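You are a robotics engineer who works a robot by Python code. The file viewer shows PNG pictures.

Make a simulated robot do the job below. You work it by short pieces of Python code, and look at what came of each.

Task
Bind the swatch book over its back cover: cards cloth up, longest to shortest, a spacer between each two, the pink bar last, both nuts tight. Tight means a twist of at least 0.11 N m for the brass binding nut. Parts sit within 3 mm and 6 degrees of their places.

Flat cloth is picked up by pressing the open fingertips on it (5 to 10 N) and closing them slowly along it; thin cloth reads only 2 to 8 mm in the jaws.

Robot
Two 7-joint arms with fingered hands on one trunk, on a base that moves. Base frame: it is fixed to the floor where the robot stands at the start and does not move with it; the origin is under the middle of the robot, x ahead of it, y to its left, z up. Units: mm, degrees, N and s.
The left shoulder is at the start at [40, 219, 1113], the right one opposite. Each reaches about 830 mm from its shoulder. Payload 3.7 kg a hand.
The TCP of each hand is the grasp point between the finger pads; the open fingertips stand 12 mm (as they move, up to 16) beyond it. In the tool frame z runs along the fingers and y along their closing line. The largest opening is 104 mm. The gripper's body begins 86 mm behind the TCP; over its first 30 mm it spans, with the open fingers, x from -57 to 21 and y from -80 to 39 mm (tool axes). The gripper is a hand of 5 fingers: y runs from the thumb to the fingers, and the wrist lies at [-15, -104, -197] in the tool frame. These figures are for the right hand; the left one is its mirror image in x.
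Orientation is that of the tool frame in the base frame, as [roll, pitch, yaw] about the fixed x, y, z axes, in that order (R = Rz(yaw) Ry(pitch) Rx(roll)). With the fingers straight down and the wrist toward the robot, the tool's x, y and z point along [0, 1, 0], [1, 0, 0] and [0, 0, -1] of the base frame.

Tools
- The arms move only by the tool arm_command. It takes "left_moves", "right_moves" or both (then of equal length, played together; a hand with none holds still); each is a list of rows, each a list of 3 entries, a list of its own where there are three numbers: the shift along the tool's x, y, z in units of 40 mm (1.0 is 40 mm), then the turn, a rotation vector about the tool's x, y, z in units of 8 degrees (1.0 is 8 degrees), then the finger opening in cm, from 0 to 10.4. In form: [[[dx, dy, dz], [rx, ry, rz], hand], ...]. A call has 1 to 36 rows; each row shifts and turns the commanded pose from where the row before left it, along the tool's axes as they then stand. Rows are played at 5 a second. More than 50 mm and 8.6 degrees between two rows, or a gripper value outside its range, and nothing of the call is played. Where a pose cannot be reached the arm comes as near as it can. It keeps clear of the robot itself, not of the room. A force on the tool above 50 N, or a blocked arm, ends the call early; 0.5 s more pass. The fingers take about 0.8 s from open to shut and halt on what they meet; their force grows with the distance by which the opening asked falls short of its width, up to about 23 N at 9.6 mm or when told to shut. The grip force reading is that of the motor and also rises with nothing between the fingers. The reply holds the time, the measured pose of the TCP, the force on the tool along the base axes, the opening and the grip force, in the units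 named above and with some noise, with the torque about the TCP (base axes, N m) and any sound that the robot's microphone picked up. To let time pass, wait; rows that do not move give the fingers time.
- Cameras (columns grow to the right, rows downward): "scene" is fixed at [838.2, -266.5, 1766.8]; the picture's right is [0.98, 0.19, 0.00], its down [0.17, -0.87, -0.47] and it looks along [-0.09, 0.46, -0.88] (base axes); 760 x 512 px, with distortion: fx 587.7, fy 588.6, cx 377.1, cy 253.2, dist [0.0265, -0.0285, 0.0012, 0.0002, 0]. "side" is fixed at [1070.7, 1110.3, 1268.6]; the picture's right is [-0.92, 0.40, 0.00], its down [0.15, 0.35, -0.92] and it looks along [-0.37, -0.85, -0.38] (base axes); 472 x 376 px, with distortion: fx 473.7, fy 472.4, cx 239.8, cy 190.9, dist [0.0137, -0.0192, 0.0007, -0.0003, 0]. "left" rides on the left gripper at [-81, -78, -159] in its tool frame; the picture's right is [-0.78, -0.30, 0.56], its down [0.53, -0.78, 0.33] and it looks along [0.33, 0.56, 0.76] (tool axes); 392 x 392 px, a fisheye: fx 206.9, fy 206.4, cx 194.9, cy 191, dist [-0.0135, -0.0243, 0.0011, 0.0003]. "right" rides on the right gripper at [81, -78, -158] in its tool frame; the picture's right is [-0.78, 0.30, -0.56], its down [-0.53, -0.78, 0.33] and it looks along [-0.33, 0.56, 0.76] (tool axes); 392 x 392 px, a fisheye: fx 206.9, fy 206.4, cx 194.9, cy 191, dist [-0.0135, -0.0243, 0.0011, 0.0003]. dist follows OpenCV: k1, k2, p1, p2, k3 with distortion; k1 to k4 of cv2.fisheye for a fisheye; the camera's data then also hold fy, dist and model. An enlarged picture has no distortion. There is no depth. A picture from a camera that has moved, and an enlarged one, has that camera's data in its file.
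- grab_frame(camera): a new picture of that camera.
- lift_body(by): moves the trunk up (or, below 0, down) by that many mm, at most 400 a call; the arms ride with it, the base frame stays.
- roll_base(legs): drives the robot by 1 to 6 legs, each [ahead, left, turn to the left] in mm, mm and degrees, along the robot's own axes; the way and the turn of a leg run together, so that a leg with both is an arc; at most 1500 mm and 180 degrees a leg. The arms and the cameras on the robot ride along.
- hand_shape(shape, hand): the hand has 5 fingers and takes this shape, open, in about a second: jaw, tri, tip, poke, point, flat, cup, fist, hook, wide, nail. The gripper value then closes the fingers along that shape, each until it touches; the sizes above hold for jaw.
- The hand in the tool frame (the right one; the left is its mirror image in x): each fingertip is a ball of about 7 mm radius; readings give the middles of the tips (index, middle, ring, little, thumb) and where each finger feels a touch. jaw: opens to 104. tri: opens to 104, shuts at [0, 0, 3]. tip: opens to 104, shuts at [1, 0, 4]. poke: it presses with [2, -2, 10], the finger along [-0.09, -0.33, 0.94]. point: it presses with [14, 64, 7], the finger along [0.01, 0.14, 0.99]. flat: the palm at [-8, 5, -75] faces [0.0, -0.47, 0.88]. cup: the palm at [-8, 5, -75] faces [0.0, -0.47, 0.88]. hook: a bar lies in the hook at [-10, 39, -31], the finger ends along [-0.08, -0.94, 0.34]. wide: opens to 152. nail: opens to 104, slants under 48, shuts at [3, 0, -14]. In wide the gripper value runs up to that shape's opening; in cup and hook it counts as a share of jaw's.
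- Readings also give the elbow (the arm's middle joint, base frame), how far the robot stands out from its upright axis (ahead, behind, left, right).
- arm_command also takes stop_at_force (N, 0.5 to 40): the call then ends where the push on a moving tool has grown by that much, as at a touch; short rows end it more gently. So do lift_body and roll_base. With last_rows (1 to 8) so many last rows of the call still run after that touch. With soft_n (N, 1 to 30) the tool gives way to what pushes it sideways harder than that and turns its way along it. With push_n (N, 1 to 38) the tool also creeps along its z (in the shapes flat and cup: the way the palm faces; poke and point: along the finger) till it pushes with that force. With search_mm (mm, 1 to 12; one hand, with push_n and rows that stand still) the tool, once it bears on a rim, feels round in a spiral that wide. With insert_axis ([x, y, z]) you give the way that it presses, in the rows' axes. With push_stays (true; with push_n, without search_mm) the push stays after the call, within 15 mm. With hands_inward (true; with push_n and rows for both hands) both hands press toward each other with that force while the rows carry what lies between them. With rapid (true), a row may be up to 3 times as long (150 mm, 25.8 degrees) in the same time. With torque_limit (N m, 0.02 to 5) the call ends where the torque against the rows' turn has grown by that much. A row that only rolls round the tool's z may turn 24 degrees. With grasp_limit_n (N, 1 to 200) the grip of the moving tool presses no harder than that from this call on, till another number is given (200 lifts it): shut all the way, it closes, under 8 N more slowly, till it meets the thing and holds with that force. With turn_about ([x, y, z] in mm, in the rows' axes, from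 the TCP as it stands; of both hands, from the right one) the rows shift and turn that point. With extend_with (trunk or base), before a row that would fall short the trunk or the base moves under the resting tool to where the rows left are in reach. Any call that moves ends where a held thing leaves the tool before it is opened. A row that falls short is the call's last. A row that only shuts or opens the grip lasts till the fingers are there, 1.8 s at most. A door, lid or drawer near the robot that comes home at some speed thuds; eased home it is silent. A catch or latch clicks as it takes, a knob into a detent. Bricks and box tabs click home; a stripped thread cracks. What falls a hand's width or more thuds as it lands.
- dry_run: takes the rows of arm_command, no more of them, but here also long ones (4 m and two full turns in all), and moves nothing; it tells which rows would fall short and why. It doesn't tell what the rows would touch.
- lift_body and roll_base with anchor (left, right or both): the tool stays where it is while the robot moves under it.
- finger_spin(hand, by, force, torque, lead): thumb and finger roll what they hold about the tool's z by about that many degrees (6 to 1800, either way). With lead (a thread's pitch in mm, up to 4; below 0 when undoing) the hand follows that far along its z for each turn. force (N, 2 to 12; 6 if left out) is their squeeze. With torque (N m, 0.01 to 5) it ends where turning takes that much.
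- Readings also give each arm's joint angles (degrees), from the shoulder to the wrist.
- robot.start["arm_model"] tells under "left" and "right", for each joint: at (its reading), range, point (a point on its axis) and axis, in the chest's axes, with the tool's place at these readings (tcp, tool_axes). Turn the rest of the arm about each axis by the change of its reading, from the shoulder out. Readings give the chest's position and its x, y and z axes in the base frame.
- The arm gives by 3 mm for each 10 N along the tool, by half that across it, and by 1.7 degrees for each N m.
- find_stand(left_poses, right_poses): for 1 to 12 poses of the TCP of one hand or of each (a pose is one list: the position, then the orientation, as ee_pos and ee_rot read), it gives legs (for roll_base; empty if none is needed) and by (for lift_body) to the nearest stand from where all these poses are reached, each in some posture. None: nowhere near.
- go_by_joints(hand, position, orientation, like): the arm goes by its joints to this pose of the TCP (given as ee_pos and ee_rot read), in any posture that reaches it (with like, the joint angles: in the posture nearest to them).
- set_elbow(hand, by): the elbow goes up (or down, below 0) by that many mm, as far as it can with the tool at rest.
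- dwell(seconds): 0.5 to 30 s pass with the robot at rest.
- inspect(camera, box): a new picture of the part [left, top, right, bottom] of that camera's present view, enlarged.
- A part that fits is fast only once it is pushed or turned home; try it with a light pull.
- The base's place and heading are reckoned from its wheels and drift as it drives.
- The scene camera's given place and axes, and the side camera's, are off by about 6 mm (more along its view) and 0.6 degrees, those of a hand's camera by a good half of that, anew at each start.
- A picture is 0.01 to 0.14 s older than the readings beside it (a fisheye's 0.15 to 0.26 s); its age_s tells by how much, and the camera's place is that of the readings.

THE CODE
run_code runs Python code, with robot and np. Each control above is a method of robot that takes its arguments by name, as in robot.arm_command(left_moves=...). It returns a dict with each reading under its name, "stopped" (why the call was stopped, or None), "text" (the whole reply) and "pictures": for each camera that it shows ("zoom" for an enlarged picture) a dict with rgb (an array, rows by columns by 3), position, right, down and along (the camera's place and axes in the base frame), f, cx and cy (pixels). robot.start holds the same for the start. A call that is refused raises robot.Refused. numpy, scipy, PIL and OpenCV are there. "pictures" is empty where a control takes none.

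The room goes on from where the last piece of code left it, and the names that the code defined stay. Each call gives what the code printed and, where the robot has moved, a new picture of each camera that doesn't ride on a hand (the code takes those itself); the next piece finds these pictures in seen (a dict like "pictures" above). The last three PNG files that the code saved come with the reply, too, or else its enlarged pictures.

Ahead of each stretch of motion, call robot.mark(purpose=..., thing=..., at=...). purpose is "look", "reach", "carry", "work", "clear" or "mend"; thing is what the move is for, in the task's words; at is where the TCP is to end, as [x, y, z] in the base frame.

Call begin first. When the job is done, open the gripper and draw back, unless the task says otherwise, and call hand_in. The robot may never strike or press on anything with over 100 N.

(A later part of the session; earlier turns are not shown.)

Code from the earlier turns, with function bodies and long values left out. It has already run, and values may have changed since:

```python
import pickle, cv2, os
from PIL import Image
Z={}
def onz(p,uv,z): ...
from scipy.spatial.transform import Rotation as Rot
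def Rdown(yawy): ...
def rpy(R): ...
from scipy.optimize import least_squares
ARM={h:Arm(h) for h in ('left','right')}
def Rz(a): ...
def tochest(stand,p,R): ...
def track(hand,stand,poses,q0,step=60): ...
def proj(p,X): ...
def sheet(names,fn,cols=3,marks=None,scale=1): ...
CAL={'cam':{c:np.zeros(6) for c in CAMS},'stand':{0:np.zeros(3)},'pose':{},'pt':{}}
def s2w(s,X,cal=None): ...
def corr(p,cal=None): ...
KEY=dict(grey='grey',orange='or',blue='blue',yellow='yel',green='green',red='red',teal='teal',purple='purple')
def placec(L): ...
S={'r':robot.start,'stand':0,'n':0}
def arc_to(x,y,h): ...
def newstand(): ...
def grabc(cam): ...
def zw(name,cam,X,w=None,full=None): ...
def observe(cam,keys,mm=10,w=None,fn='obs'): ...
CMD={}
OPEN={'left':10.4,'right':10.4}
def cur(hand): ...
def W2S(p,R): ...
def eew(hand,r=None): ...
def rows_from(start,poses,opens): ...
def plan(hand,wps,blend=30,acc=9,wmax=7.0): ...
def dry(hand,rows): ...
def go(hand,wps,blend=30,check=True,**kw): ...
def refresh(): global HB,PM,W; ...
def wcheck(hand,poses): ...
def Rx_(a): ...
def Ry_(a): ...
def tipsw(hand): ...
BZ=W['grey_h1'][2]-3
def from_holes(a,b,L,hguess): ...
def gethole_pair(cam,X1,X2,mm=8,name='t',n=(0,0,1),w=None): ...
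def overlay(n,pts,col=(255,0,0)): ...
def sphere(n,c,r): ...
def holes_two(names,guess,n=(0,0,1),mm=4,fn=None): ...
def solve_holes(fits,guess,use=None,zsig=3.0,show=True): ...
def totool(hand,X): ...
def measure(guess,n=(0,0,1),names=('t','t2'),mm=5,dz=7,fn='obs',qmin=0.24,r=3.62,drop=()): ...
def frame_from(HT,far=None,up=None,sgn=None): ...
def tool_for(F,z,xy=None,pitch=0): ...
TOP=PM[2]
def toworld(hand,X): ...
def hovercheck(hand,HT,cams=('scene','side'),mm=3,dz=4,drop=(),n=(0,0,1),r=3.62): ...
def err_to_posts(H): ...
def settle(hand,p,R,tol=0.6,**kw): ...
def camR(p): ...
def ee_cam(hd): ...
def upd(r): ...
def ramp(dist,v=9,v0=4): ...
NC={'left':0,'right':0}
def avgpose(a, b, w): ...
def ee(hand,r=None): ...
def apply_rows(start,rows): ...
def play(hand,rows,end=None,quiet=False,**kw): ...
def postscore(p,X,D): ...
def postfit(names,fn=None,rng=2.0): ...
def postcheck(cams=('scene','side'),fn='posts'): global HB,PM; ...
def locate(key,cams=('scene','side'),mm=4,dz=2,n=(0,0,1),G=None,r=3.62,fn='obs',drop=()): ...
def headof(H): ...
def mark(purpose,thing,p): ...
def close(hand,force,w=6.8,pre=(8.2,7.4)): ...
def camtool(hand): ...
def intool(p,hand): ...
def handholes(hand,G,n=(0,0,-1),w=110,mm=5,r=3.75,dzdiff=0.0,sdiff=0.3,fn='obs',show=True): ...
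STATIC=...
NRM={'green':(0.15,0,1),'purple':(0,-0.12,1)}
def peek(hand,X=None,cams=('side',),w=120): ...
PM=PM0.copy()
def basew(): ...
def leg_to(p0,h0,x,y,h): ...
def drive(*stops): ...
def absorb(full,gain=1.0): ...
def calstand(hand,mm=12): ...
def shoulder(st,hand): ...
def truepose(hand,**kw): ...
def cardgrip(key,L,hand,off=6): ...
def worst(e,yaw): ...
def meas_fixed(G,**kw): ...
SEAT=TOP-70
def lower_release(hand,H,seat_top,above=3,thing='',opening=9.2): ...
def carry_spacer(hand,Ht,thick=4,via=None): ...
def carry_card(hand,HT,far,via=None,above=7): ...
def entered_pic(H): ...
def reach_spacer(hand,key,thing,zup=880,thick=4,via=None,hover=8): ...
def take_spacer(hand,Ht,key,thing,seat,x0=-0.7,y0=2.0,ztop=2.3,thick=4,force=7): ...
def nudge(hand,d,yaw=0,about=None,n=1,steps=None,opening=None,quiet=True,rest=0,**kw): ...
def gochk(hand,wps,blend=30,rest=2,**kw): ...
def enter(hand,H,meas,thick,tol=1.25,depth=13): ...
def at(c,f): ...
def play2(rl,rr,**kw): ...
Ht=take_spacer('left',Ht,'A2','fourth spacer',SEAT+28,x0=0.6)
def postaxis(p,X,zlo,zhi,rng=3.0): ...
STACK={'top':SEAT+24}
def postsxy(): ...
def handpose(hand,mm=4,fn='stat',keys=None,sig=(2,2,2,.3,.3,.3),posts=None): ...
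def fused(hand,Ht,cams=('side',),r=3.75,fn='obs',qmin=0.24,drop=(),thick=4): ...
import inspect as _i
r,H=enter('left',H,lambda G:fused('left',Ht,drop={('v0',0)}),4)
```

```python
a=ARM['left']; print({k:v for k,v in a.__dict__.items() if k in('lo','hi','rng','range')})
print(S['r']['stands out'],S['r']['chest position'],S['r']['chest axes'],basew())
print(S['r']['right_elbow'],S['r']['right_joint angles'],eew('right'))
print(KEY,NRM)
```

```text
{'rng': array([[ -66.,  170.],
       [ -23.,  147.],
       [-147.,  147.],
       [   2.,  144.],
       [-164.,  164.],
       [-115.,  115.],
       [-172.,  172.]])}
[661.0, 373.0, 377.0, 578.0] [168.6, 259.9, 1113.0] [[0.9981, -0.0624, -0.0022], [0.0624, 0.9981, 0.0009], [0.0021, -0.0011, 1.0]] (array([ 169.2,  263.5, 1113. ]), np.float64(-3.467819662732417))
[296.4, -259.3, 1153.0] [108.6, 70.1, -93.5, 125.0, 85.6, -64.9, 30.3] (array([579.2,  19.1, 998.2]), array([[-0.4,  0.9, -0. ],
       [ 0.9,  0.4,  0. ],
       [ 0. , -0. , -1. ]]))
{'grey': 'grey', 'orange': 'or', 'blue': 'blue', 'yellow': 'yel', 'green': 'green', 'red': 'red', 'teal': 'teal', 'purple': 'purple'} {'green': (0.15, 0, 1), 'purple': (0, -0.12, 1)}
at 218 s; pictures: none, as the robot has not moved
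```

```python
qL=np.array(S['r']['left_joint angles'])
Rp=Rdown(-88.9)
def up(p,z=915): return np.r_[p[:2],z]
pg=np.array([1026,118,826.]); Rgreen=Rdown(1.3)@Rx_(8.6)
pr=np.array([966,271,825.5]); pt=np.array([911,122,826.]); pp=np.array([766.5,448,823.])
def place(L,z): return np.array([PM[0]-(L/2-8),318,z])
sp=lambda k:STATIC[k].mean(0)+[0,0,2]
def seq_all(order):
    s=[('up',up(PM),Rp),('green^',up(pg,880),Rgreen),('green',pg,Rgreen),('green^',up(pg),Rgreen),('place',place(134,905),Rp),('seat',place(134,855),Rp),('up',place(134,905),Rp),
    (order[0],sp(order[0]),Rp),('posts',up(PM,900),Rp),('red',pr,Rp),('place',place(115,905),Rp),(order[1],sp(order[1]),Rp),('posts',up(PM,900),Rp),
    ('teal',pt,Rdown(-23)),('edge',np.array([790,-95,817.]),Rdown(-10)),('place',place(96,905),Rp),(order[2],sp(order[2]),Rp),('posts',up(PM,900),Rp),
    ('purple',pp,Rdown(-5.6)@Ry_(0)),('place',place(77,905),Rp),('pink',np.array([702,117,820.]),Rp),('posts',up(PM,905),Rp)]
    return s
lo,hi=ARM['left'].rng.T
for st in [(210,170,-45,1113),(210,200,-50,1113),(210,230,-55,1113),(210,200,-45,1113),(210,150,-50,1113),(210,200,-50,1060)]:
    s=seq_all(['A4','A3','B3']); o=track('left',st,[(p,R) for _,p,R in s],qL,step=70)
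    sh=np.r_[shoulder(st,'left'),st[3]]
    print(st,sh)
    print('   ',' '.join(f"{n}:{np.linalg.norm(p+R@np.array([15,-104,-197])-sh):.0f}/e{x[2]:.0f}/m{np.minimum(x[0]-lo,hi-x[0]).min():.0f}" for (n,p,R),x in zip(s,o)))
```

```text
(210, 170, -45, 1113) [ 391.9  297.8 1113. ]
    up:409/e0/m31 green^:585/e0/m39 green:590/e0/m36 green^:585/e0/m38 place:354/e0/m26 seat:359/e0/m28 up:354/e0/m26 A4:570/e0/m17 posts:410/e0/m35 red:599/e0/m28 place:363/e0/m27 A3:537/e0/m16 posts:410/e0/m35 teal:455/e0/m53 edge:478/e0/m30 place:371/e0/m29 B3:441/e0/m13 posts:410/e0/m35 purple:337/e0/m18 place:380/e0/m13 pink:346/e0/m21 posts:409/e0/m22
(210, 200, -50, 1113) [ 402.4  311.4 1113. ]
    up:395/e0/m29 green^:579/e0/m41 green:584/e0/m40 green^:579/e0/m37 place:339/e0/m21 seat:344/e0/m23 up:339/e0/m21 A4:553/e0/m18 posts:396/e0/m30 red:587/e0/m31 place:348/e0/m23 A3:520/e0/m8 posts:396/e0/m30 teal:449/e0/m51 edge:482/e0/m30 place:357/e0/m24 B3:424/e0/m6 posts:396/e0/m30 purple:322/e0/m13 place:366/e0/m11 pink:339/e0/m23 posts:395/e0/m18
(210, 230, -55, 1113) [ 411.4  324.2 1113. ]
    up:383/e0/m24 green^:575/e0/m40 green:579/e0/m43 green^:574/e0/m36 place:327/e0/m17 seat:332/e0/m19 up:327/e0/m17 A4:538/e0/m10 posts:383/e0/m25 red:577/e0/m26 place:336/e0/m18 A3:504/e0/m2 posts:383/e0/m25 teal:445/e0/m50 edge:487/e0/m29 place:345/e0/m20 B3:409/e0/m2 posts:383/e0/m25 purple:308/e0/m9 place:354/e0/m9 pink:335/e0/m23 posts:383/e0/m15
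(210, 200, -45, 1113) [ 391.9  327.8 1113. ]
    up:401/e0/m31 green^:594/e0/m33 green:599/e0/m29 green^:594/e0/m33 place:344/e0/m25 seat:349/e0/m26 up:344/e0/m25 A4:548/e0/m22 posts:401/e0/m38 red:596/e0/m31 place:353/e0/m27 A3:513/e0/m14 posts:401/e0/m38 teal:464/e0/m55 edge:501/e0/m31 place:362/e0/m29 B3:421/e0/m14 posts:401/e0/m38 purple:323/e0/m20 place:372/e0/m12 pink:353/e0/m18 posts:401/e0/m22
(210, 150, -50, 1113) [ 402.4  261.4 1113. ]
    up:412/e0/m25 green^:566/e0/m42 green:570/e0/m48 green^:565/e0/m38 place:359/e0/m16 seat:364/e0/m17 up:359/e0/m16 A4:592/e0/m11 posts:412/e0/m25 red:595/e0/m26 place:367/e0/m17 A3:561/e0/m12 posts:412/e0/m25 teal:437/e0/m48 edge:444/e0/m29 place:376/e0/m19 B3:460/e0/m5 posts:412/e0/m25 purple:349/e0/m10 place:384/e0/m10 pink:329/e0/m22 posts:412/e0/m17
(210, 200, -50, 1060) [ 402.4  311.4 1060. ]
    up:399/e0/m28 green^:579/e0/m35 green:579/e0/m41 green^:582/e0/m33 place:342/e0/m22 seat:339/e0/m21 up:342/e0/m22 A4:547/e0/m16 posts:397/e0/m31 red:581/e0/m38 place:350/e0/m23 A3:513/e0/m7 posts:397/e0/m31 teal:442/e0/m49 edge:474/e0/m26 place:359/e0/m24 B3:416/e0/m4 posts:397/e0/m31 purple:311/e0/m8 place:368/e0/m26 pink:328/e0/m21 posts:397/e0/m30
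at 218 s; pictures: none, as the robot has not moved
```

```python
zw('a','scene',[1040,120,815],w=150); zw('b','side',[1030,120,820],w=90)
sheet(['a','b'],'t',cols=2)
full=grabc('scene'); pc=corr(full)
for uv,z in [((617,282),970),((588,282),970),((612,291),945),((577,400),803),((575,500),803),((555,400),812),((551,482),812)]: print(uv,onz(pc,np.array(uv,float),z))
zw('c','scene',[1100,150,900],w=300); sheet(['c'],'t1')
```

```text
(617, 282) [1119.2  177.5  970. ]
(588, 282) [1077.   169.3  970. ]
(612, 291) [1120.5  174.3  945. ]
(577, 400) [1113.6   40.5  803. ]
(575, 500) [1115.1 -112.3  803. ]
(555, 400) [1076.3   30.9  812. ]
(551, 482) [1076.1  -95.3  812. ]
at 218 s; pictures: t.png, t1.png
```

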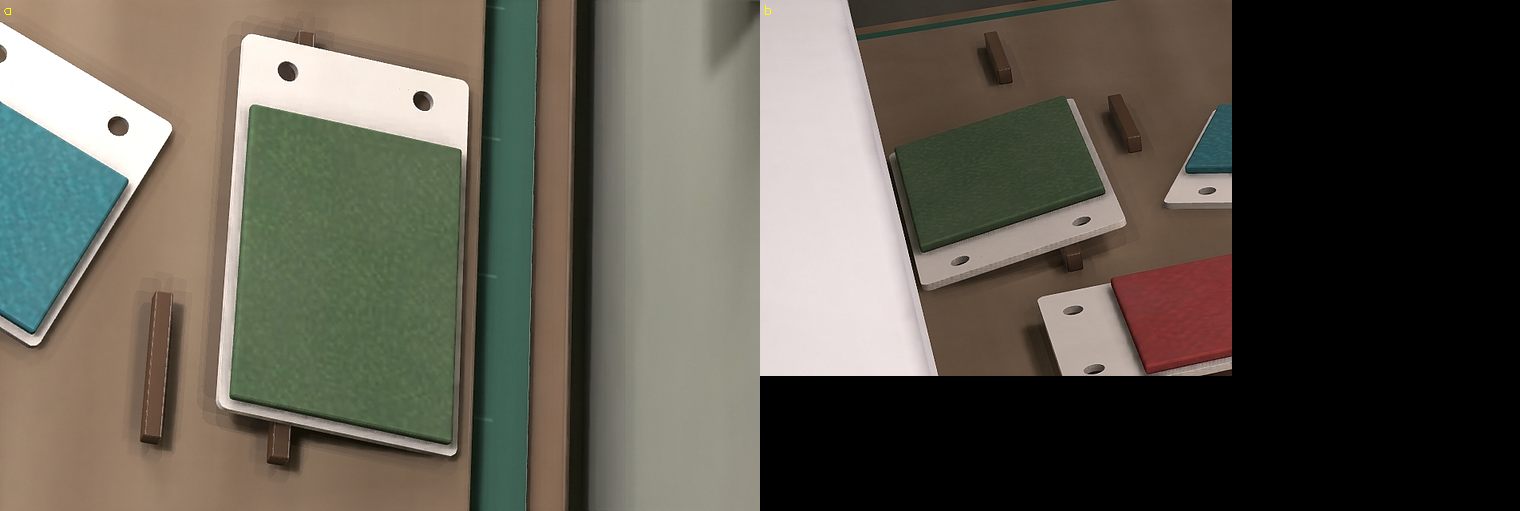

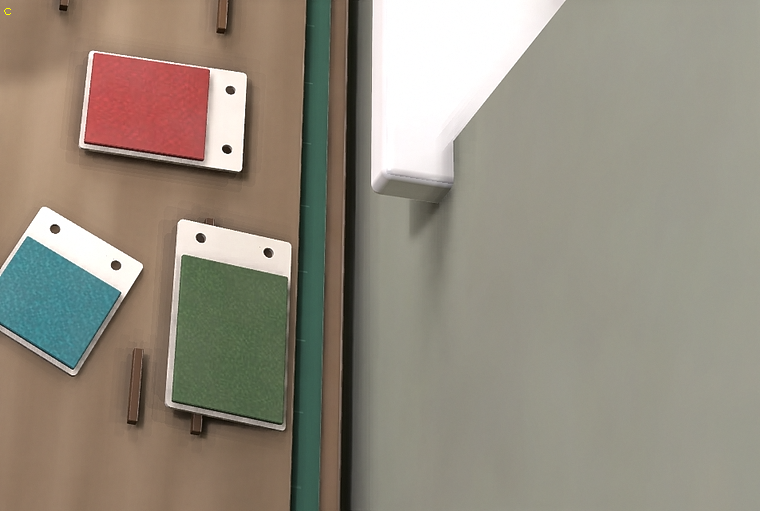

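```python
g,Rn=eew('left')
gochk('left',[(np.r_[g[:2],905],Rn,9.2,16),(np.r_[g[0]+12,g[1]-12,930],Rn,9.4,16)],blend=10,rest=0,quiet=True)
zw('v0','side',[740,318,SEAT+35],w=100); zw('v1','scene',[740,318,SEAT+35]); sheet(['v0','v1'],'t1')
mark('reach','green card',[1036,116,823])
def drive(*stops,**kw):
    p,h=basew(); legs=[]
    for x,y,hh in stops: legs.append(leg_to(p,h,x,y,hh)); p,h=(x,y),hh
    r=upd(robot.roll_base(legs=legs,**kw)); S['n']+=1; CMD.clear(); NC.update(left=0,right=0); newstand()
    print('drive',np.round(legs,1).tolist(),r['stopped'],r['robot x, y, heading'],r['stands out']); return r
r=drive((208,182,-46),anchor='left'); print(r['text'])
print(eew('left'),basew())
```

```text
wrist dist 565..577 ik err 0.0 qmin [ 70.  16. -61.  46.  89. -83. -61.] qmax [ 81.  19. -54.  53.  97. -81. -58.]
drive [[70.8, -58.9, -42.5]] None [206.3, 181.7, -47.4] [500.0, 374.0, 642.0, 576.0]
clock: 226.1
left_ee_pos: [779.9, 289.7, 929.8]
left_ee_rot: [179.8, 0.0, -0.8]
left_force: [0.1, 0.7, 0.1]
left_ft_torque: [0.0, 0.01, -0.01]
left_grip_width: 94.2
left_finger_force: 0.0
left_shape: tri
left_fingertips: [[-8.7, 54.1, 4.0], [8.8, 53.8, 4.0], [24.2, -7.2, -55.2], [36.6, -8.2, -61.4], [-0.1, -54.5, 3.3]]
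left_joint angles: [38.3, 116.1, -57.3, 102.4, 144.7, -53.1, -71.7]
left_elbow: [562.2, 547.0, 1215.8]
right_ee_pos: [328.3, -280.3, 999.0]
right_ee_rot: [179.9, -0.1, 70.7]
right_force: [-0.4, -0.5, 0.4]
right_ft_torque: [0.01, 0.01, -0.02]
right_grip_width: 92.4
right_finger_force: 0.0
right_shape: tri
right_fingertips: [[9.9, 53.7, 4.0], [-9.0, 53.1, 4.0], [-25.1, -6.0, -54.9], [-36.3, -8.3, -61.5], [-0.3, -53.7, 3.4]]
right_joint angles: [108.4, 70.0, -93.6, 124.8, 85.5, -64.8, 30.2]
right_elbow: [-65.4, -281.9, 1152.6]
trunk travel left (down, up): [-352.0, 120.0]
robot x, y, heading: [206.3, 181.7, -47.4]
stands out: [500.0, 374.0, 642.0, 576.0]
chest position: [204.7, 182.1, 1113.5]
chest axes: [[0.6753, -0.7376, 0.0001], [0.7376, 0.6753, -0.0009], [0.0007, 0.0007, 1.0]]
(array([780. , 294.8, 930.2]), array([[ 1., -0.,  0.],
       [-0., -1., -0.],
       [ 0.,  0., -1.]])) (array([ 205.5,  185.8, 1113.5]), np.float64(-47.41516110243382))
at 226 s; pictures: scene, side, t1.png
```

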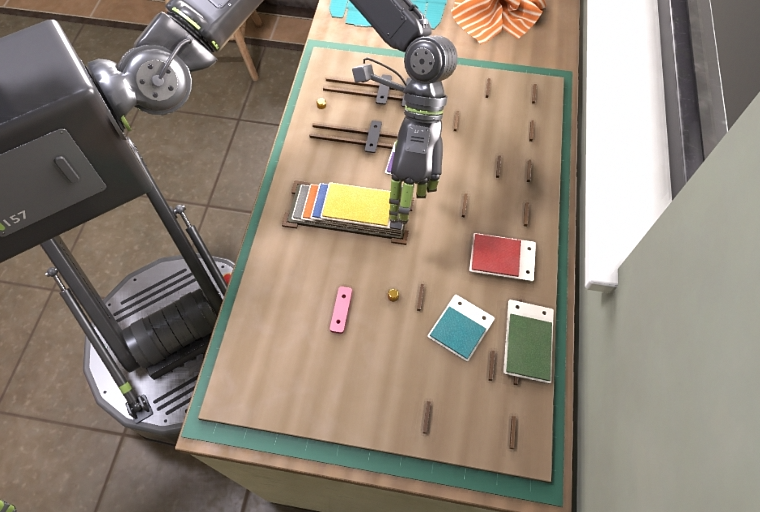

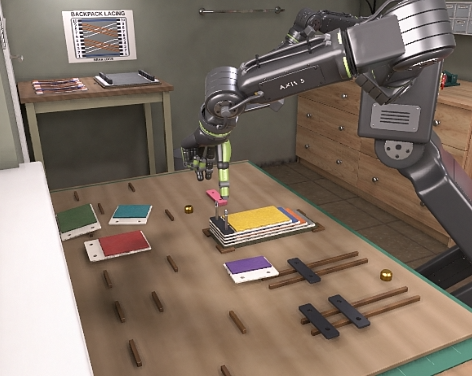

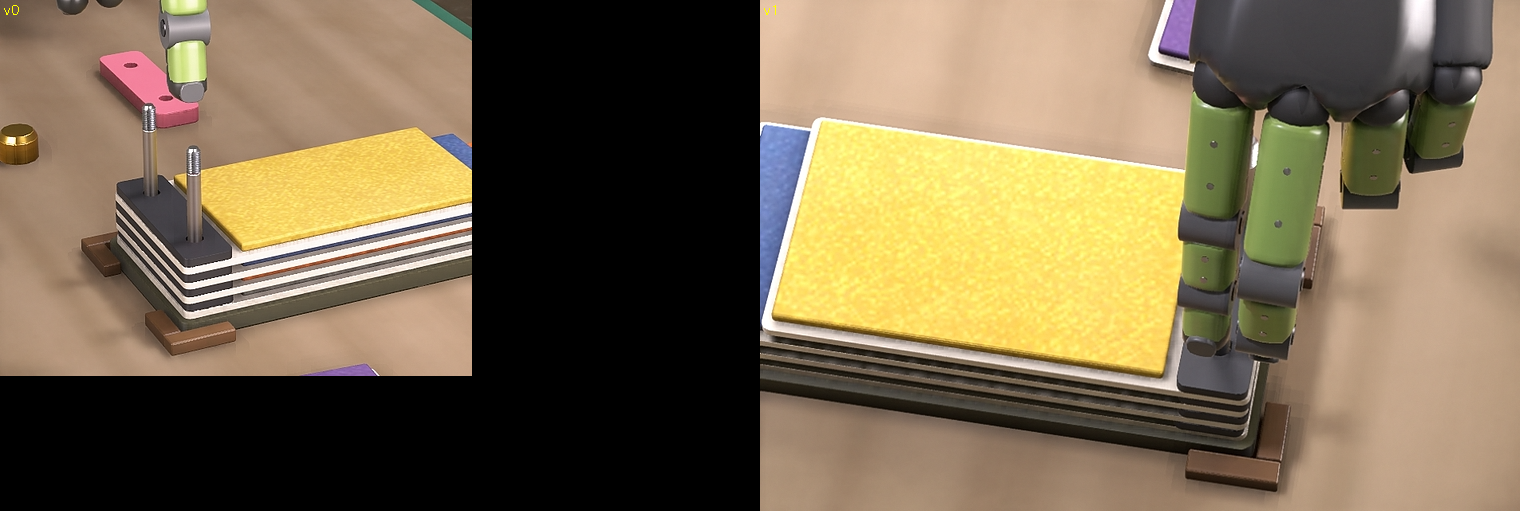

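```python
full=grabc('left'); Z['f']=full
im=cv2.resize(np.ascontiguousarray(full['rgb']),None,fx=2,fy=2,interpolation=cv2.INTER_CUBIC)
for k,X in STATIC.items():
    for uv in proj(corr(full),X): 
        if 0<uv[0]<392 and 0<uv[1]<392: cv2.drawMarker(im,(int(uv[0]*2),int(uv[1]*2)),(255,0,0),cv2.MARKER_CROSS,9,1)
Image.fromarray(im).save('t.png'); print(CAL['stand'])
```

```text
{0: array([0., 0., 0.]), 1: array([ 1.5,  3.3, -1.3]), 2: array([ 5.1,  1.9, -1.7]), 3: array([-2.2,  0.5, -1.4]), 4: array([0.6, 3.6, 0.1]), 5: array([0.8, 3.7, 0.1])}
at 226 s; pictures: t.png
```

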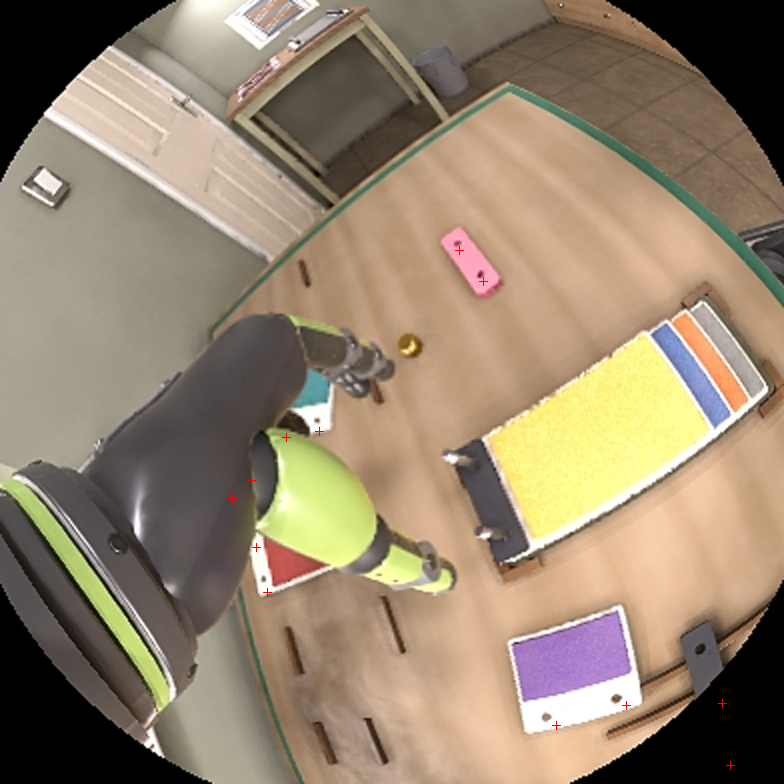

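```python
absorb(handpose('left',mm=16,sig=(15,15,2,.3,.3,2),keys=['pink','purple'],fn='obs'))
absorb(handpose('left',mm=3,keys=['pink','purple'],posts=(STACK['top']+5,TOP-14),sig=(2,2,2,.3,.3,.6)))
print(eew('left'))
```

```text
hand pose fix [-3.03, 8.03, 0.06, -0.01, 0.01, 1.11] n 2 0 ['pink'] rms 0.03
stand 5 [1.51, 2.18, 1.22] base (array([ 206.2,  184.2, 1113.5]), np.float64(-46.30524156998241))
  post 0 offset 0.25 q 0.50
  post 1 offset 0.35 q 0.44
hand pose fix [-0.11, 0.35, 0.72, 0.02, 0.03, 0.03] n 2 2 ['pink'] rms 0.09
stand 5 [1.5, 2.27, 1.25] base (array([ 206.2,  184.3, 1113.5]), np.float64(-46.27481918022833))
(array([778.5, 304.7, 930.2]), array([[ 1.,  0.,  0.],
       [ 0., -1., -0.],
       [ 0.,  0., -1.]]))
at 226 s; pictures: obs.png, stat.png
```

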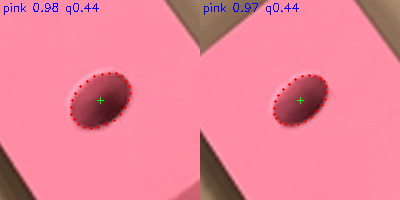

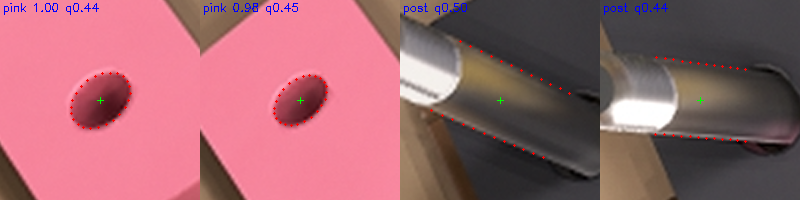

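```python
pa=corr(Z['a'])
for uv in [(486,20),(478,260),(470.5,500)]: print('edge',onz(pa,np.array(uv,float),BZ))
for uv,z in [((469,82),815),((457,452),815),((243,37),827),((217,405),827),((314,33),820),((289,455),820),((298,33),820),((269,455),820)]: print(uv,onz(pa,np.array(uv,float),z))
gp,h,Hh=cardgrip('green',134,'left',off=4.5); print(gp,h,Hh)
Rg=Rdown(h-90)@Rx_(7.4); print(Rg)
GY=gp[1]-1
mark('reach','green card',[1036,GY,823])
wps=[([905,150,905],Rdown(-15)@Rx_(4),9.8,32),([990,GY,862],Rg,9.8,25),([1031,GY,838],Rg,9.8,10)]
rows,poses=plan('left',wps,30); print(wcheck('left',poses),len(rows))
for p,R in poses: 
    pw=s2w(S['stand'],p); Rw=Rz(CAL['stand'][S['stand']][2])@R; print(pw.round(),(pw+Rw@[0,56,11]).round(),(pw+Rw@[0,-56,11]).round())
```

```text
edge [1070.7  214.4  812.1]
edge [1072.4  125.5  812.1]
edge [1074.1   43.4  812.1]
(469, 82) [1065.4  188.4  815. ]
(457, 452) [1068.3   57.4  815. ]
(243, 37) [985.8 184.9 827. ]
(217, 405) [988.7  54.3 827. ]
(314, 33) [1010.8  194.4  820. ]
(289, 455) [1014.1   44.6  820. ]
(298, 33) [1005.4  193.3  820. ]
(269, 455) [1007.8   43.4  820. ]
[1027.2  117.9  823.4] -268.6922825188642 [[1049.6  177.5  817.3]
 [1002.1  176.4  824.4]]
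[[-0.   1.  -0.1]
 [ 1.   0.  -0. ]
 [ 0.  -0.1 -1. ]]
wrist dist 405..593 ik err 0.0 qmin [ 52.  44. -69.  35.  53. -76. -63.] qmax [ 74. 112. -57. 105. 135. -50.  53.]
True 22
[781. 301. 930.] [783. 245. 919.] [779. 357. 919.]
[787. 294. 928.] [793. 238. 917.] [782. 350. 917.]
[797. 283. 927.] [807. 228. 915.] [786. 338. 916.]
[808. 268. 924.] [825. 215. 913.] [791. 322. 914.]
[820. 254. 922.] [843. 203. 910.] [796. 305. 912.]
[832. 240. 920.] [861. 192. 907.] [802. 287. 910.]
[843. 225. 917.] [878. 182. 904.] [808. 269. 908.]
[855. 211. 915.] [895. 172. 902.] [815. 250. 906.]
[867. 197. 913.] [911. 163. 899.] [822. 231. 904.]
[879. 182. 910.] [926. 154. 896.] [830. 211. 902.]
[890. 168. 908.] [941. 146. 893.] [839. 190. 900.]
[904. 154. 904.] [956. 138. 889.] [850. 171. 897.]
[920. 145. 897.] [974. 133. 882.] [864. 157. 891.]
[940. 136. 887.] [994. 128. 871.] [884. 145. 882.]
[961. 128. 877.] [1015.  124.  860.] [904. 132. 872.]
[980. 121. 867.] [1034.  121.  849.] [923. 122. 863.]
[991. 119. 861.] [1045.  120.  843.] [934. 117. 857.]
[1000.  118.  856.] [1054.  119.  838.] [943. 116. 853.]
[1008.  117.  851.] [1062.  118.  833.] [951. 116. 848.]
[1017.  117.  846.] [1071.  118.  828.] [960. 116. 843.]
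[1025.  117.  841.] [1079.  118.  823.] [968. 116. 838.]
[1031.  117.  838.] [1085.  118.  820.] [974. 116. 834.]
at 226 s; pictures: none, as the robot has not moved
```

```python
gochk('left',wps,blend=30)
p,R,full=truepose('left',keys=['green','red'],mm=4); print('true',p,rpy(R)); print(np.array(S['r']['left_fingertips'])@R.T+p)
zw('v0','scene',[1035,118,825],w=130); zw('v1','side',[1035,118,825],w=80); zw('hh','left',[1030,118,820],w=200); sheet(['v0','v1','hh'],'t',cols=2)
```

```text
wrist dist 405..593 ik err 0.0 qmin [ 52.  44. -69.  35.  53. -76. -63.] qmax [ 74. 112. -57. 105. 135. -50.  53.]
t=231.1 stopped=None pos=[998.0, 97.1, 856.1] rot=[-172.5, -0.1, 90.1] F=[-0.1, 0.0, -0.2] T=[0.03, 0.0, -0.01] w=98.0 ff=0.1
    left_fingertips: [[-8.7, 54.1, 4.0], [7.9, 55.8, 4.2], [24.2, -7.2, -55.2], [36.6, -8.2, -61.4], [0.2, -56.5, 1.6]]
    left_joint angles: [-66.6, 143.5, 10.9, 54.3, 125.7, -36.8, 50.4]
    left_elbow: [690.4, 243.6, 1201.7]
    left hand out of reach, approached as far as the arm can: row 19 (row 19: joint 1 at its end (1 is at the shoulder); short by 6.0 mm and 0.0 degrees)
    left joints allow a turn about the tool's z of: [20.0, 0.0]
    world [1000.6  116.2  855.2] miss [-30.4  -0.1  17.2] [0.15, 0.17, -0.03]
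hand pose fix [0.03, 0.77, 0.54, 0.09, -0.02, 0.03] n 1 0 ['green'] rms 0.01
true [1000.1  116.9  855. ] [-172.4   -0.3   91.2]
[[1053.4  109.4  843.8]
 [1054.7  126.   843.5]
 [ 999.8  140.8  910.8]
 [ 999.4  153.1  917.2]
 [ 943.9  115.8  860.9]]
at 231 s; pictures: scene, side, stat.png, t.png
```

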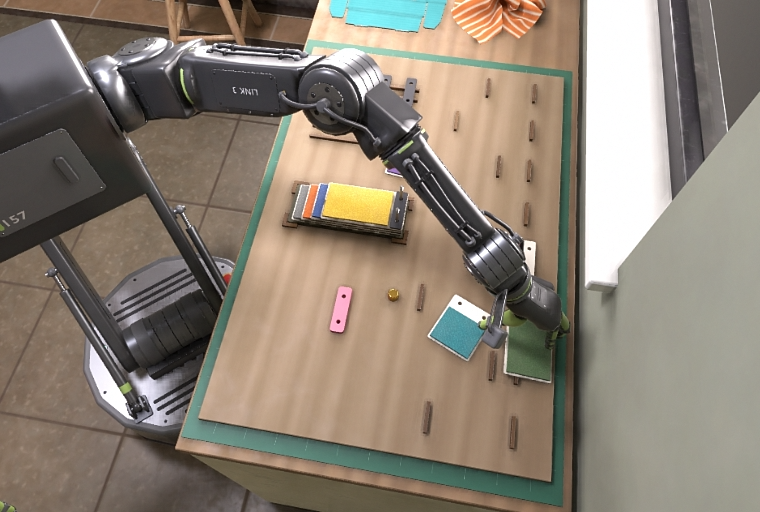

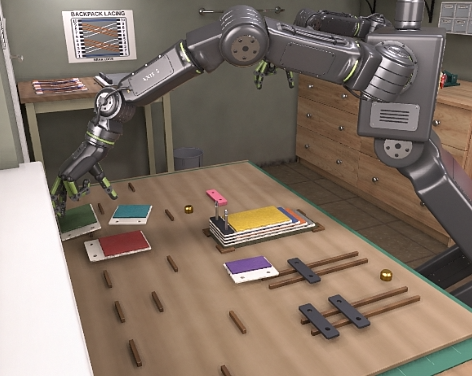

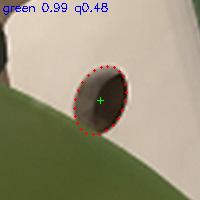

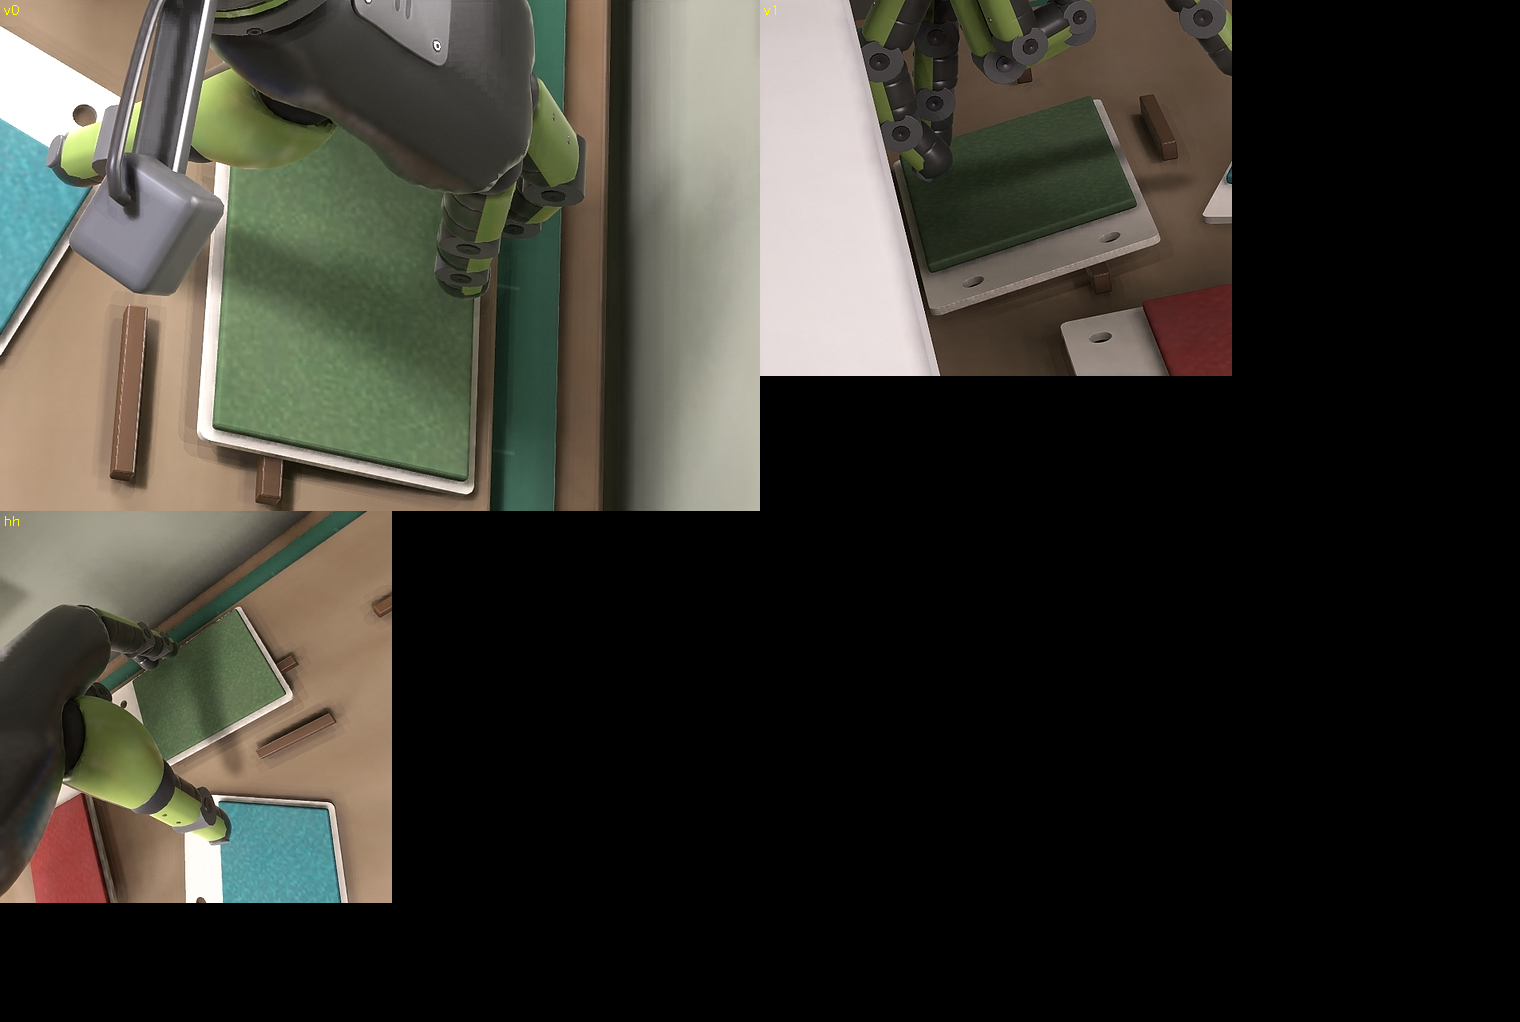

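```python
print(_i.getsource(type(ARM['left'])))
def swivel(hand,p=None,R=None,step=12,n=14):
    r=S['r']; C=np.array(r['chest axes']).T; o=np.array(r['chest position']); a=ARM[hand]; q0=np.array(r[hand+'_joint angles'],float)
    pt,Rt=a.fk(q0)[:2]
    for sgn in(1,-1):
        q=q0.copy(); prev=None
        for i in range(n):
            J=np.zeros((6,7))
            for j in range(7):
                d=np.zeros(7); d[j]=.01; p2,R2=a.fk(q+d)[:2]; p1,R1=a.fk(q)[:2]; J[:3,j]=(p2-p1)/.01; J[3:,j]=Rot.from_matrix(R2@R1.T).as_rotvec(degrees=True)/.01*5
            v=np.linalg.svd(J)[2][-1]
            v=v*np.sign(v[0])*sgn if prev is None else v*np.sign(v@prev); prev=v
            q,err,ps=a.ik(pt,Rt,q+v*step*2,center=0,it=25)
            print(sgn,q.round(),round(err,1),s2w(S['stand'],o+C@ps[3]).round())
            if err>2: break
swivel('left')
```

```text
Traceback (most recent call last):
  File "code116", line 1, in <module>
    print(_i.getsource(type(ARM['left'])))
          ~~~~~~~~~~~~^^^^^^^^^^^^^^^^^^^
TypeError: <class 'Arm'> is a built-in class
at 231 s; pictures: none, as the robot has not moved
```

```python
def swivel(hand,step=12,n=14):
    r=S['r']; C=np.array(r['chest axes']).T; o=np.array(r['chest position']); a=ARM[hand]; q0=np.array(r[hand+'_joint angles'],float)
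    pt,Rt=a.fk(q0)[:2]
    for sgn in(1,-1):
        q=q0.copy(); prev=None
        for i in range(n):
            J=np.zeros((6,7))
            for j in range(7):
                d=np.zeros(7); d[j]=.01; p2,R2=a.fk(q+d)[:2]; p1,R1=a.fk(q)[:2]; J[:3,j]=(p2-p1)/.01; J[3:,j]=Rot.from_matrix(R2@R1.T).as_rotvec(degrees=True)/.01*5
            v=np.linalg.svd(J)[2][-1]
            v=v*np.sign(v[0])*sgn if prev is None else v*np.sign(v@prev); prev=v
            q,err,ps=a.ik(pt,Rt,q+v*step*2,center=0,it=25)
            print(sgn,q.round(),round(err,1),s2w(S['stand'],o+C@ps[3]).round())
            if err>2 or q[0]<-65.5: break
swivel('left')
```

```text
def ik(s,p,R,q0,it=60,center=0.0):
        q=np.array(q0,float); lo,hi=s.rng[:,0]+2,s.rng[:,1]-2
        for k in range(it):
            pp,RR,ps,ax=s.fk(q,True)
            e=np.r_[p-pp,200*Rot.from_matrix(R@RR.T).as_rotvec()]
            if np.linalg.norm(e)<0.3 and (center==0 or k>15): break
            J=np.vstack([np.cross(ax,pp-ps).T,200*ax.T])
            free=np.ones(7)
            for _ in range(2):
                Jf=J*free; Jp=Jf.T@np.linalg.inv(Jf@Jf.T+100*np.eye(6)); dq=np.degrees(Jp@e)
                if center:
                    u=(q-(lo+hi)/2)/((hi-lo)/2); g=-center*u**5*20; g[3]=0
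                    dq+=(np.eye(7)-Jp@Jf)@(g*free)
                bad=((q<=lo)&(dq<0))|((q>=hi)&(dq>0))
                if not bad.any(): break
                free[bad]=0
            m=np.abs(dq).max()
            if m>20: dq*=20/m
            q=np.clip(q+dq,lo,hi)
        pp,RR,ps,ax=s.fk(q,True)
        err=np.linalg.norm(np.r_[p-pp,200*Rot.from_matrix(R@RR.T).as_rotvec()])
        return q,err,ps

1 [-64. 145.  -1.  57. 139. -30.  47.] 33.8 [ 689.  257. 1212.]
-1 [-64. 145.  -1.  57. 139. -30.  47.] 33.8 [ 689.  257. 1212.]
at 231 s; pictures: none, as the robot has not moved
```

```python
def swivel(hand,pose=None,zs=None,q0=None):
    r=S['r']; C=np.array(r['chest axes']).T; o=np.array(r['chest position']); a=ARM[hand]; q=np.array(r[hand+'_joint angles'] if q0 is None else q0,float)
    if pose is None: pt,Rt=a.fk(q)
    else: ps_,Rs_=W2S(np.array(pose[0],float),pose[1]); pt,Rt=C.T@(ps_-o),C.T@Rs_
    z0=(o+C@a.fk(q,True)[2][3])[2]; lo,hi=a.rng.T
    for z in (zs if zs is not None else np.arange(z0-5,z0-260,-20)):
        def res(x):
            p,R,ps,ax=a.fk(x,True); return np.r_[p-pt,200*Rot.from_matrix(R@Rt.T).as_rotvec(),0.2*((o+C@ps[3])[2]-z)]
        s=least_squares(res,np.clip(q,lo+.1,hi-.1),bounds=(lo,hi)); q=s.x
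        print(round(z),q.round(),np.linalg.norm(s.fun[:6]).round(1),s2w(S['stand'],o+C@a.fk(q,True)[2][3]).round())
swivel('left')
print(ARM['left'].A.round(2) if hasattr(ARM['left'].A,'round') else ARM['left'].A, ARM['left'].P, ARM['left'].at)
```

```text
1195 [-66. 145.   8.  55. 130. -35.  49.] 0.9 [ 691.  252. 1204.]
1175 [-66. 143.  11.  55. 124. -36.  52.] 1.8 [ 693.  261. 1202.]
1155 [-66. 142.  13.  56. 121. -37.  53.] 2.6 [ 694.  266. 1201.]
1135 [-66. 141.  15.  56. 119. -38.  54.] 3.3 [ 695.  270. 1200.]
1115 [-66. 140.  16.  57. 117. -38.  55.] 4.0 [ 695.  274. 1199.]
1095 [-66. 140.  17.  57. 115. -38.  56.] 4.6 [ 696.  277. 1198.]
1075 [-66. 139.  18.  57. 113. -39.  56.] 5.2 [ 696.  279. 1198.]
1055 [-66. 139.  19.  58. 112. -39.  57.] 5.8 [ 696.  282. 1197.]
1035 [-66. 138.  20.  58. 111. -39.  57.] 6.3 [ 697.  284. 1196.]
1015 [-66. 138.  21.  58. 110. -39.  58.] 6.9 [ 697.  287. 1196.]
995 [-66. 137.  21.  59. 109. -40.  58.] 7.4 [ 697.  289. 1195.]
975 [-66. 137.  22.  59. 108. -40.  58.] 8.0 [ 698.  291. 1195.]
955 [-66. 136.  23.  59. 107. -40.  59.] 8.5 [ 698.  293. 1194.]
[[ 0.  -1.  -0. ]
 [ 0.1 -0.   1. ]
 [-0.6 -0.8  0.1]
 [ 0.6 -0.5 -0.7]
 [-0.4  0.5 -0.8]
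 [-0.4 -0.9 -0.3]
 [-0.6 -0.   0.8]] [[ 38.3 149.6   0.8]
 [ 38.3 218.1   0.9]
 [ 90.2 297.6  -6.3]
 [222.9 476.7  -7.8]
 [277.7 445.9  64.5]
 [366.1 348.8 214.1]
 [399.2 348.8 170.2]] [  82.    56.6  -34.3  102.8   69.9 -109.4   31.1]
at 231 s; pictures: none, as the robot has not moved
```

```python
def dry(hand,wps,blend=30):
    rows,poses=plan(hand,[(p,R,o,45) for p,R,o,v in wps],blend,acc=40,wmax=8)
    if len(rows)>36:
        P=[W2S(np.array(p,float),R) for p,R,o,v in wps]; rows=rows_from(cur(hand),P,[OPEN[hand]]*len(P))
    r=robot.dry_run(**{hand+'_moves':rows}); print(len(rows),r['text']); return r
r=dry('left',[([1031,GY,838],Rg,9.8,10),([1037,GY,822],Rg,9.8,10)]); print([k for k in r])
# flipped-branch feasibility over stands
a=ARM['left']; lo,hi=a.rng.T
def bestq(st,p,R,branch,q0):
    pt,Rt=tochest(st,p,R); l,h_=lo.copy(),hi.copy()
    if branch=='flip': l[1]=90
    elif branch=='norm': h_[1]=90
    mid=(lo+hi)/2; half=(hi-lo)/2
    def res(x):
        pp,RR=a.fk(x); m=np.minimum(x-lo,hi-x); return np.r_[pp-pt,200*Rot.from_matrix(RR@Rt.T).as_rotvec(),0.02*np.maximum(0,20-m)]
    s=least_squares(res,np.clip(q0,l+.1,h_-.1),bounds=(l,h_),max_nfev=60); return s.x,np.linalg.norm(s.fun[:6]),np.minimum(s.x-lo,hi-s.x).min()
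qn=np.array(S['r']['left_joint angles']); qp=np.array([38.3,116.1,-57.3,102.4,144.7,-53.1,-71.7])
tg=[('green',[1037,GY,822],Rg,qn),('red',pr,Rp,np.array([-50,130,10,40,125,-50,-50.])),('teal',pt,Rdown(-23),qn),('edge',[790,-95,817],Rdown(-10),qn),('place',place(134,905),Rp,qp),('A4',sp('A4'),Rp,qp),('A3',sp('A3'),Rp,qp),('B3',sp('B3'),Rp,qp),('purple',pp,Rdown(-5.6),qp)]
for st in [(206,184,-46.3,1113),(206,184,-46.3,1000),(206,184,-46.3,930),(206,184,-55,1000),(206,184,-55,930),(206,240,-60,1000),(206,184,-65,1113),(206,184,-65,1030)]:
    print(st,' '.join('%s:e%.0f/m%.0f'%(n,*bestq(st,p,R,'flip',q0)[1:]) for n,p,R,q0 in tg))
```

```text
3 left hand would fall short: row 1, 2, 3 (row 1: joint 1, 2 at its end (1 is at the shoulder); short by 10.0 mm and 0.0 degrees; another posture of the arm reaches the last pose; with extend_with the robot looks for a place from which the rows are in reach)
left fingertips at the last pose, as now bent (base frame): [[1088.0, 87.0, 811.0], [1090.0, 104.0, 811.0], [1035.0, 121.0, 877.0], [1035.0, 133.0, 884.0], [978.0, 96.0, 827.0]]
['stopped', 'text', 'left hand would fall short', 'left fingertips at the last pose, as now bent (base frame)', 'pictures']
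(206, 184, -46.3, 1113) green:e40/m0 red:e23/m0 teal:e0/m12 edge:e49/m0 place:e0/m20 A4:e0/m20 A3:e0/m18 B3:e0/m16 purple:e0/m17
(206, 184, -46.3, 1000) green:e4/m0 red:e0/m0 teal:e0/m20 edge:e10/m0 place:e0/m20 A4:e0/m19 A3:e0/m13 B3:e0/m10 purple:e0/m11
(206, 184, -46.3, 930) green:e0/m0 red:e0/m7 teal:e0/m18 edge:e0/m0 place:e0/m20 A4:e0/m12 A3:e0/m11 B3:e0/m12 purple:e0/m16
(206, 184, -55, 1000) green:e0/m10 red:e0/m20 teal:e0/m20 edge:e0/m7 place:e0/m19 A4:e0/m15 A3:e0/m5 B3:e1/m0 purple:e0/m0
(206, 184, -55, 930) green:e0/m15 red:e0/m20 teal:e0/m20 edge:e0/m8 place:e0/m20 A4:e0/m8 A3:e0/m3 B3:e0/m1 purple:e0/m7
(206, 240, -60, 1000) green:e0/m10 red:e0/m20 teal:e0/m20 edge:e0/m5 place:e0/m18 A4:e0/m5 A3:e5/m0 B3:e23/m0 purple:e4/m0
(206, 184, -65, 1113) green:e0/m10 red:e0/m20 teal:e0/m22 edge:e0/m7 place:e4/m0 A4:e0/m13 A3:e0/m2 B3:e0/m0 purple:e0/m15
(206, 184, -65, 1030) green:e0/m21 red:e0/m20 teal:e0/m20 edge:e0/m16 place:e0/m3 A4:e0/m10 A3:e0/m0 B3:e25/m0 purple:e0/m11
at 231 s; pictures: scene, side
```

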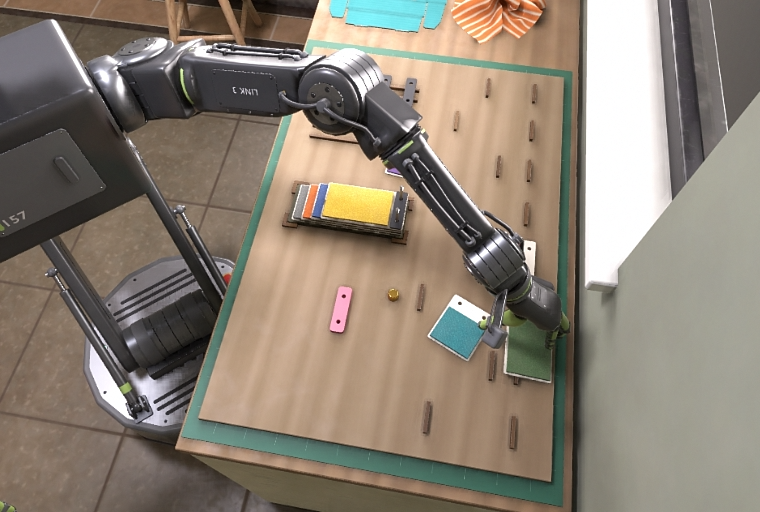

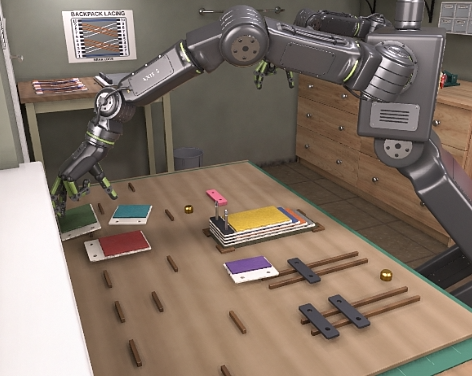

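```python
tg=[('green',[1037,GY,822],Rg,qn),('green^',[1000,GY,870],Rg,qn),('red',pr,Rp,np.array([-50,130,10,40,125,-50,-50.])),('red^',pr+[-20,0,70],Rp,np.array([-50,130,10,40,125,-50,-50.])),('teal',pt,Rdown(-23),qn),('edge',[790,-95,817],Rdown(-20),qn),('place',place(134,905),Rp,qp),('seat',place(134,852),Rp,qp),('A4',sp('A4'),Rp,qp),('A3',sp('A3'),Rp,qp),('B3',sp('B3'),Rp,qp),('purple',pp,Rdown(-5.6),qp),('pink',[702,117,820],Rp,qp)]
for st in [(206,184,-46.3,930),(206,184,-46.3,900),(206,184,-46.3,860),(206,184,-46.3,820),(206,184,-50,960),(206,184,-50,930),(206,184,-50,890),(206,160,-48,930)]:
    sh=np.r_[shoulder(st,'left'),st[3]]
    print(st,' '.join('%s:%.0f/e%.0f/m%.0f'%(n,np.linalg.norm(p+R@np.array([15,-104,-197])-sh),*bestq(st,p,R,'flip',q0)[1:]) for n,p,R,q0 in tg))
```

```text
(206, 184, -46.3, 930) green:604/e0/m0 green^:579/e0/m9 red:599/e0/m7 red^:595/e0/m20 teal:459/e0/m18 edge:475/e0/m0 place:391/e0/m20 seat:371/e0/m20 A4:564/e0/m12 A3:530/e0/m11 B3:436/e0/m12 purple:332/e0/m16 pink:347/e0/m25
(206, 184, -46.3, 900) green:609/e1/m0 green^:588/e0/m8 red:605/e0/m7 red^:604/e0/m17 teal:466/e0/m17 edge:481/e0/m0 place:405/e0/m20 seat:381/e0/m20 A4:570/e0/m8 A3:536/e0/m11 B3:443/e0/m12 purple:342/e0/m18 pink:355/e0/m27
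(206, 184, -46.3, 860) green:619/e6/m0 green^:601/e0/m4 red:614/e2/m4 red^:618/e5/m6 teal:479/e0/m17 edge:492/e0/m0 place:426/e0/m20 seat:399/e0/m20 A4:580/e0/m3 A3:547/e0/m6 B3:456/e0/m12 purple:358/e0/m18 pink:370/e0/m31
(206, 184, -46.3, 820) green:631/e14/m0 green^:617/e5/m0 red:626/e10/m6 red^:634/e16/m6 teal:494/e0/m18 edge:506/e0/m0 place:450/e0/m20 seat:419/e0/m20 A4:592/e3/m0 A3:560/e0/m0 B3:472/e0/m12 purple:377/e0/m20 pink:389/e0/m32
(206, 184, -50, 960) green:589/e0/m4 green^:562/e0/m16 red:589/e0/m15 red^:582/e0/m20 teal:444/e0/m19 edge:457/e0/m4 place:376/e0/m20 seat:359/e0/m20 A4:565/e0/m14 A3:531/e0/m8 B3:434/e0/m7 purple:326/e0/m10 pink:330/e0/m22
(206, 184, -50, 930) green:593/e0/m6 green^:569/e0/m16 red:593/e0/m17 red^:589/e0/m20 teal:449/e0/m15 edge:461/e0/m5 place:388/e0/m20 seat:368/e0/m20 A4:569/e0/m10 A3:535/e0/m8 B3:439/e0/m7 purple:332/e0/m13 pink:337/e0/m23
(206, 184, -50, 890) green:601/e0/m6 green^:581/e0/m14 red:601/e0/m18 red^:601/e0/m17 teal:459/e0/m19 edge:470/e0/m5 place:408/e0/m20 seat:383/e0/m20 A4:577/e0/m5 A3:544/e0/m8 B3:449/e0/m8 purple:345/e0/m17 pink:349/e0/m26
(206, 160, -48, 930) green:592/e0/m6 green^:568/e0/m16 red:600/e0/m11 red^:596/e0/m20 teal:448/e0/m18 edge:451/e0/m6 place:398/e0/m20 seat:378/e0/m20 A4:585/e0/m6 A3:552/e0/m11 B3:454/e0/m9 purple:345/e0/m13 pink:337/e0/m23
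at 231 s; pictures: none, as the robot has not moved
```

```python
mark('reach','green card',[1036,GY,823])
r=upd(robot.lift_body(by=-160,anchor='left')); S['n']+=1; CMD.clear(); NC.update(left=0,right=0)
print(r['stopped'],r['left_joint angles'],r['left_ee_pos'],r['chest position'],r['stands out'],r['left_force'])
if not r['stopped']:
    b,h=basew(); r=drive((b[0]+1,b[1],-51),anchor='left'); print(r['left_joint angles'],r['left_elbow'],eew('left')[0],basew(),r['left_force'])
full=grabc('left'); im=cv2.resize(np.ascontiguousarray(full['rgb']),None,fx=2,fy=2,interpolation=cv2.INTER_CUBIC)
def overlay(hand):
    full=grabc(hand); im=cv2.resize(np.ascontiguousarray(full['rgb']),None,fx=2,fy=2,interpolation=cv2.INTER_CUBIC)
    for k,X in STATIC.items():
        for uv in proj(corr(full),X): 
            if 0<uv[0]<392 and 0<uv[1]<392: cv2.drawMarker(im,(int(uv[0]*2+.5),int(uv[1]*2+.5)),(255,0,0),cv2.MARKER_CROSS,9,1)
    Image.fromarray(im).save('ov.png')
overlay('left')
```

```text
None [-50.8, 144.9, 11.6, 49.7, 129.5, -55.3, 40.6] [997.1, 96.6, 856.3] [205.1, 181.5, 954.8] [653.0, 438.0, 599.0, 577.0] [-0.3, 0.9, 0.4]
drive [[0.7, 0.8, -4.7]] None [202.6, 175.3, -52.5] [602.0, 439.0, 649.0, 577.0]
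[-43.2, 139.0, 6.1, 56.9, 125.1, -53.7, 43.8] [677.0, 267.1, 1117.1] [1000.9  112.4  856.1] (array([205.5, 183. , 954.3]), np.float64(-51.21781087388225)) [0.6, -0.5, 0.9]
at 235 s; pictures: scene, side, ov.png
```

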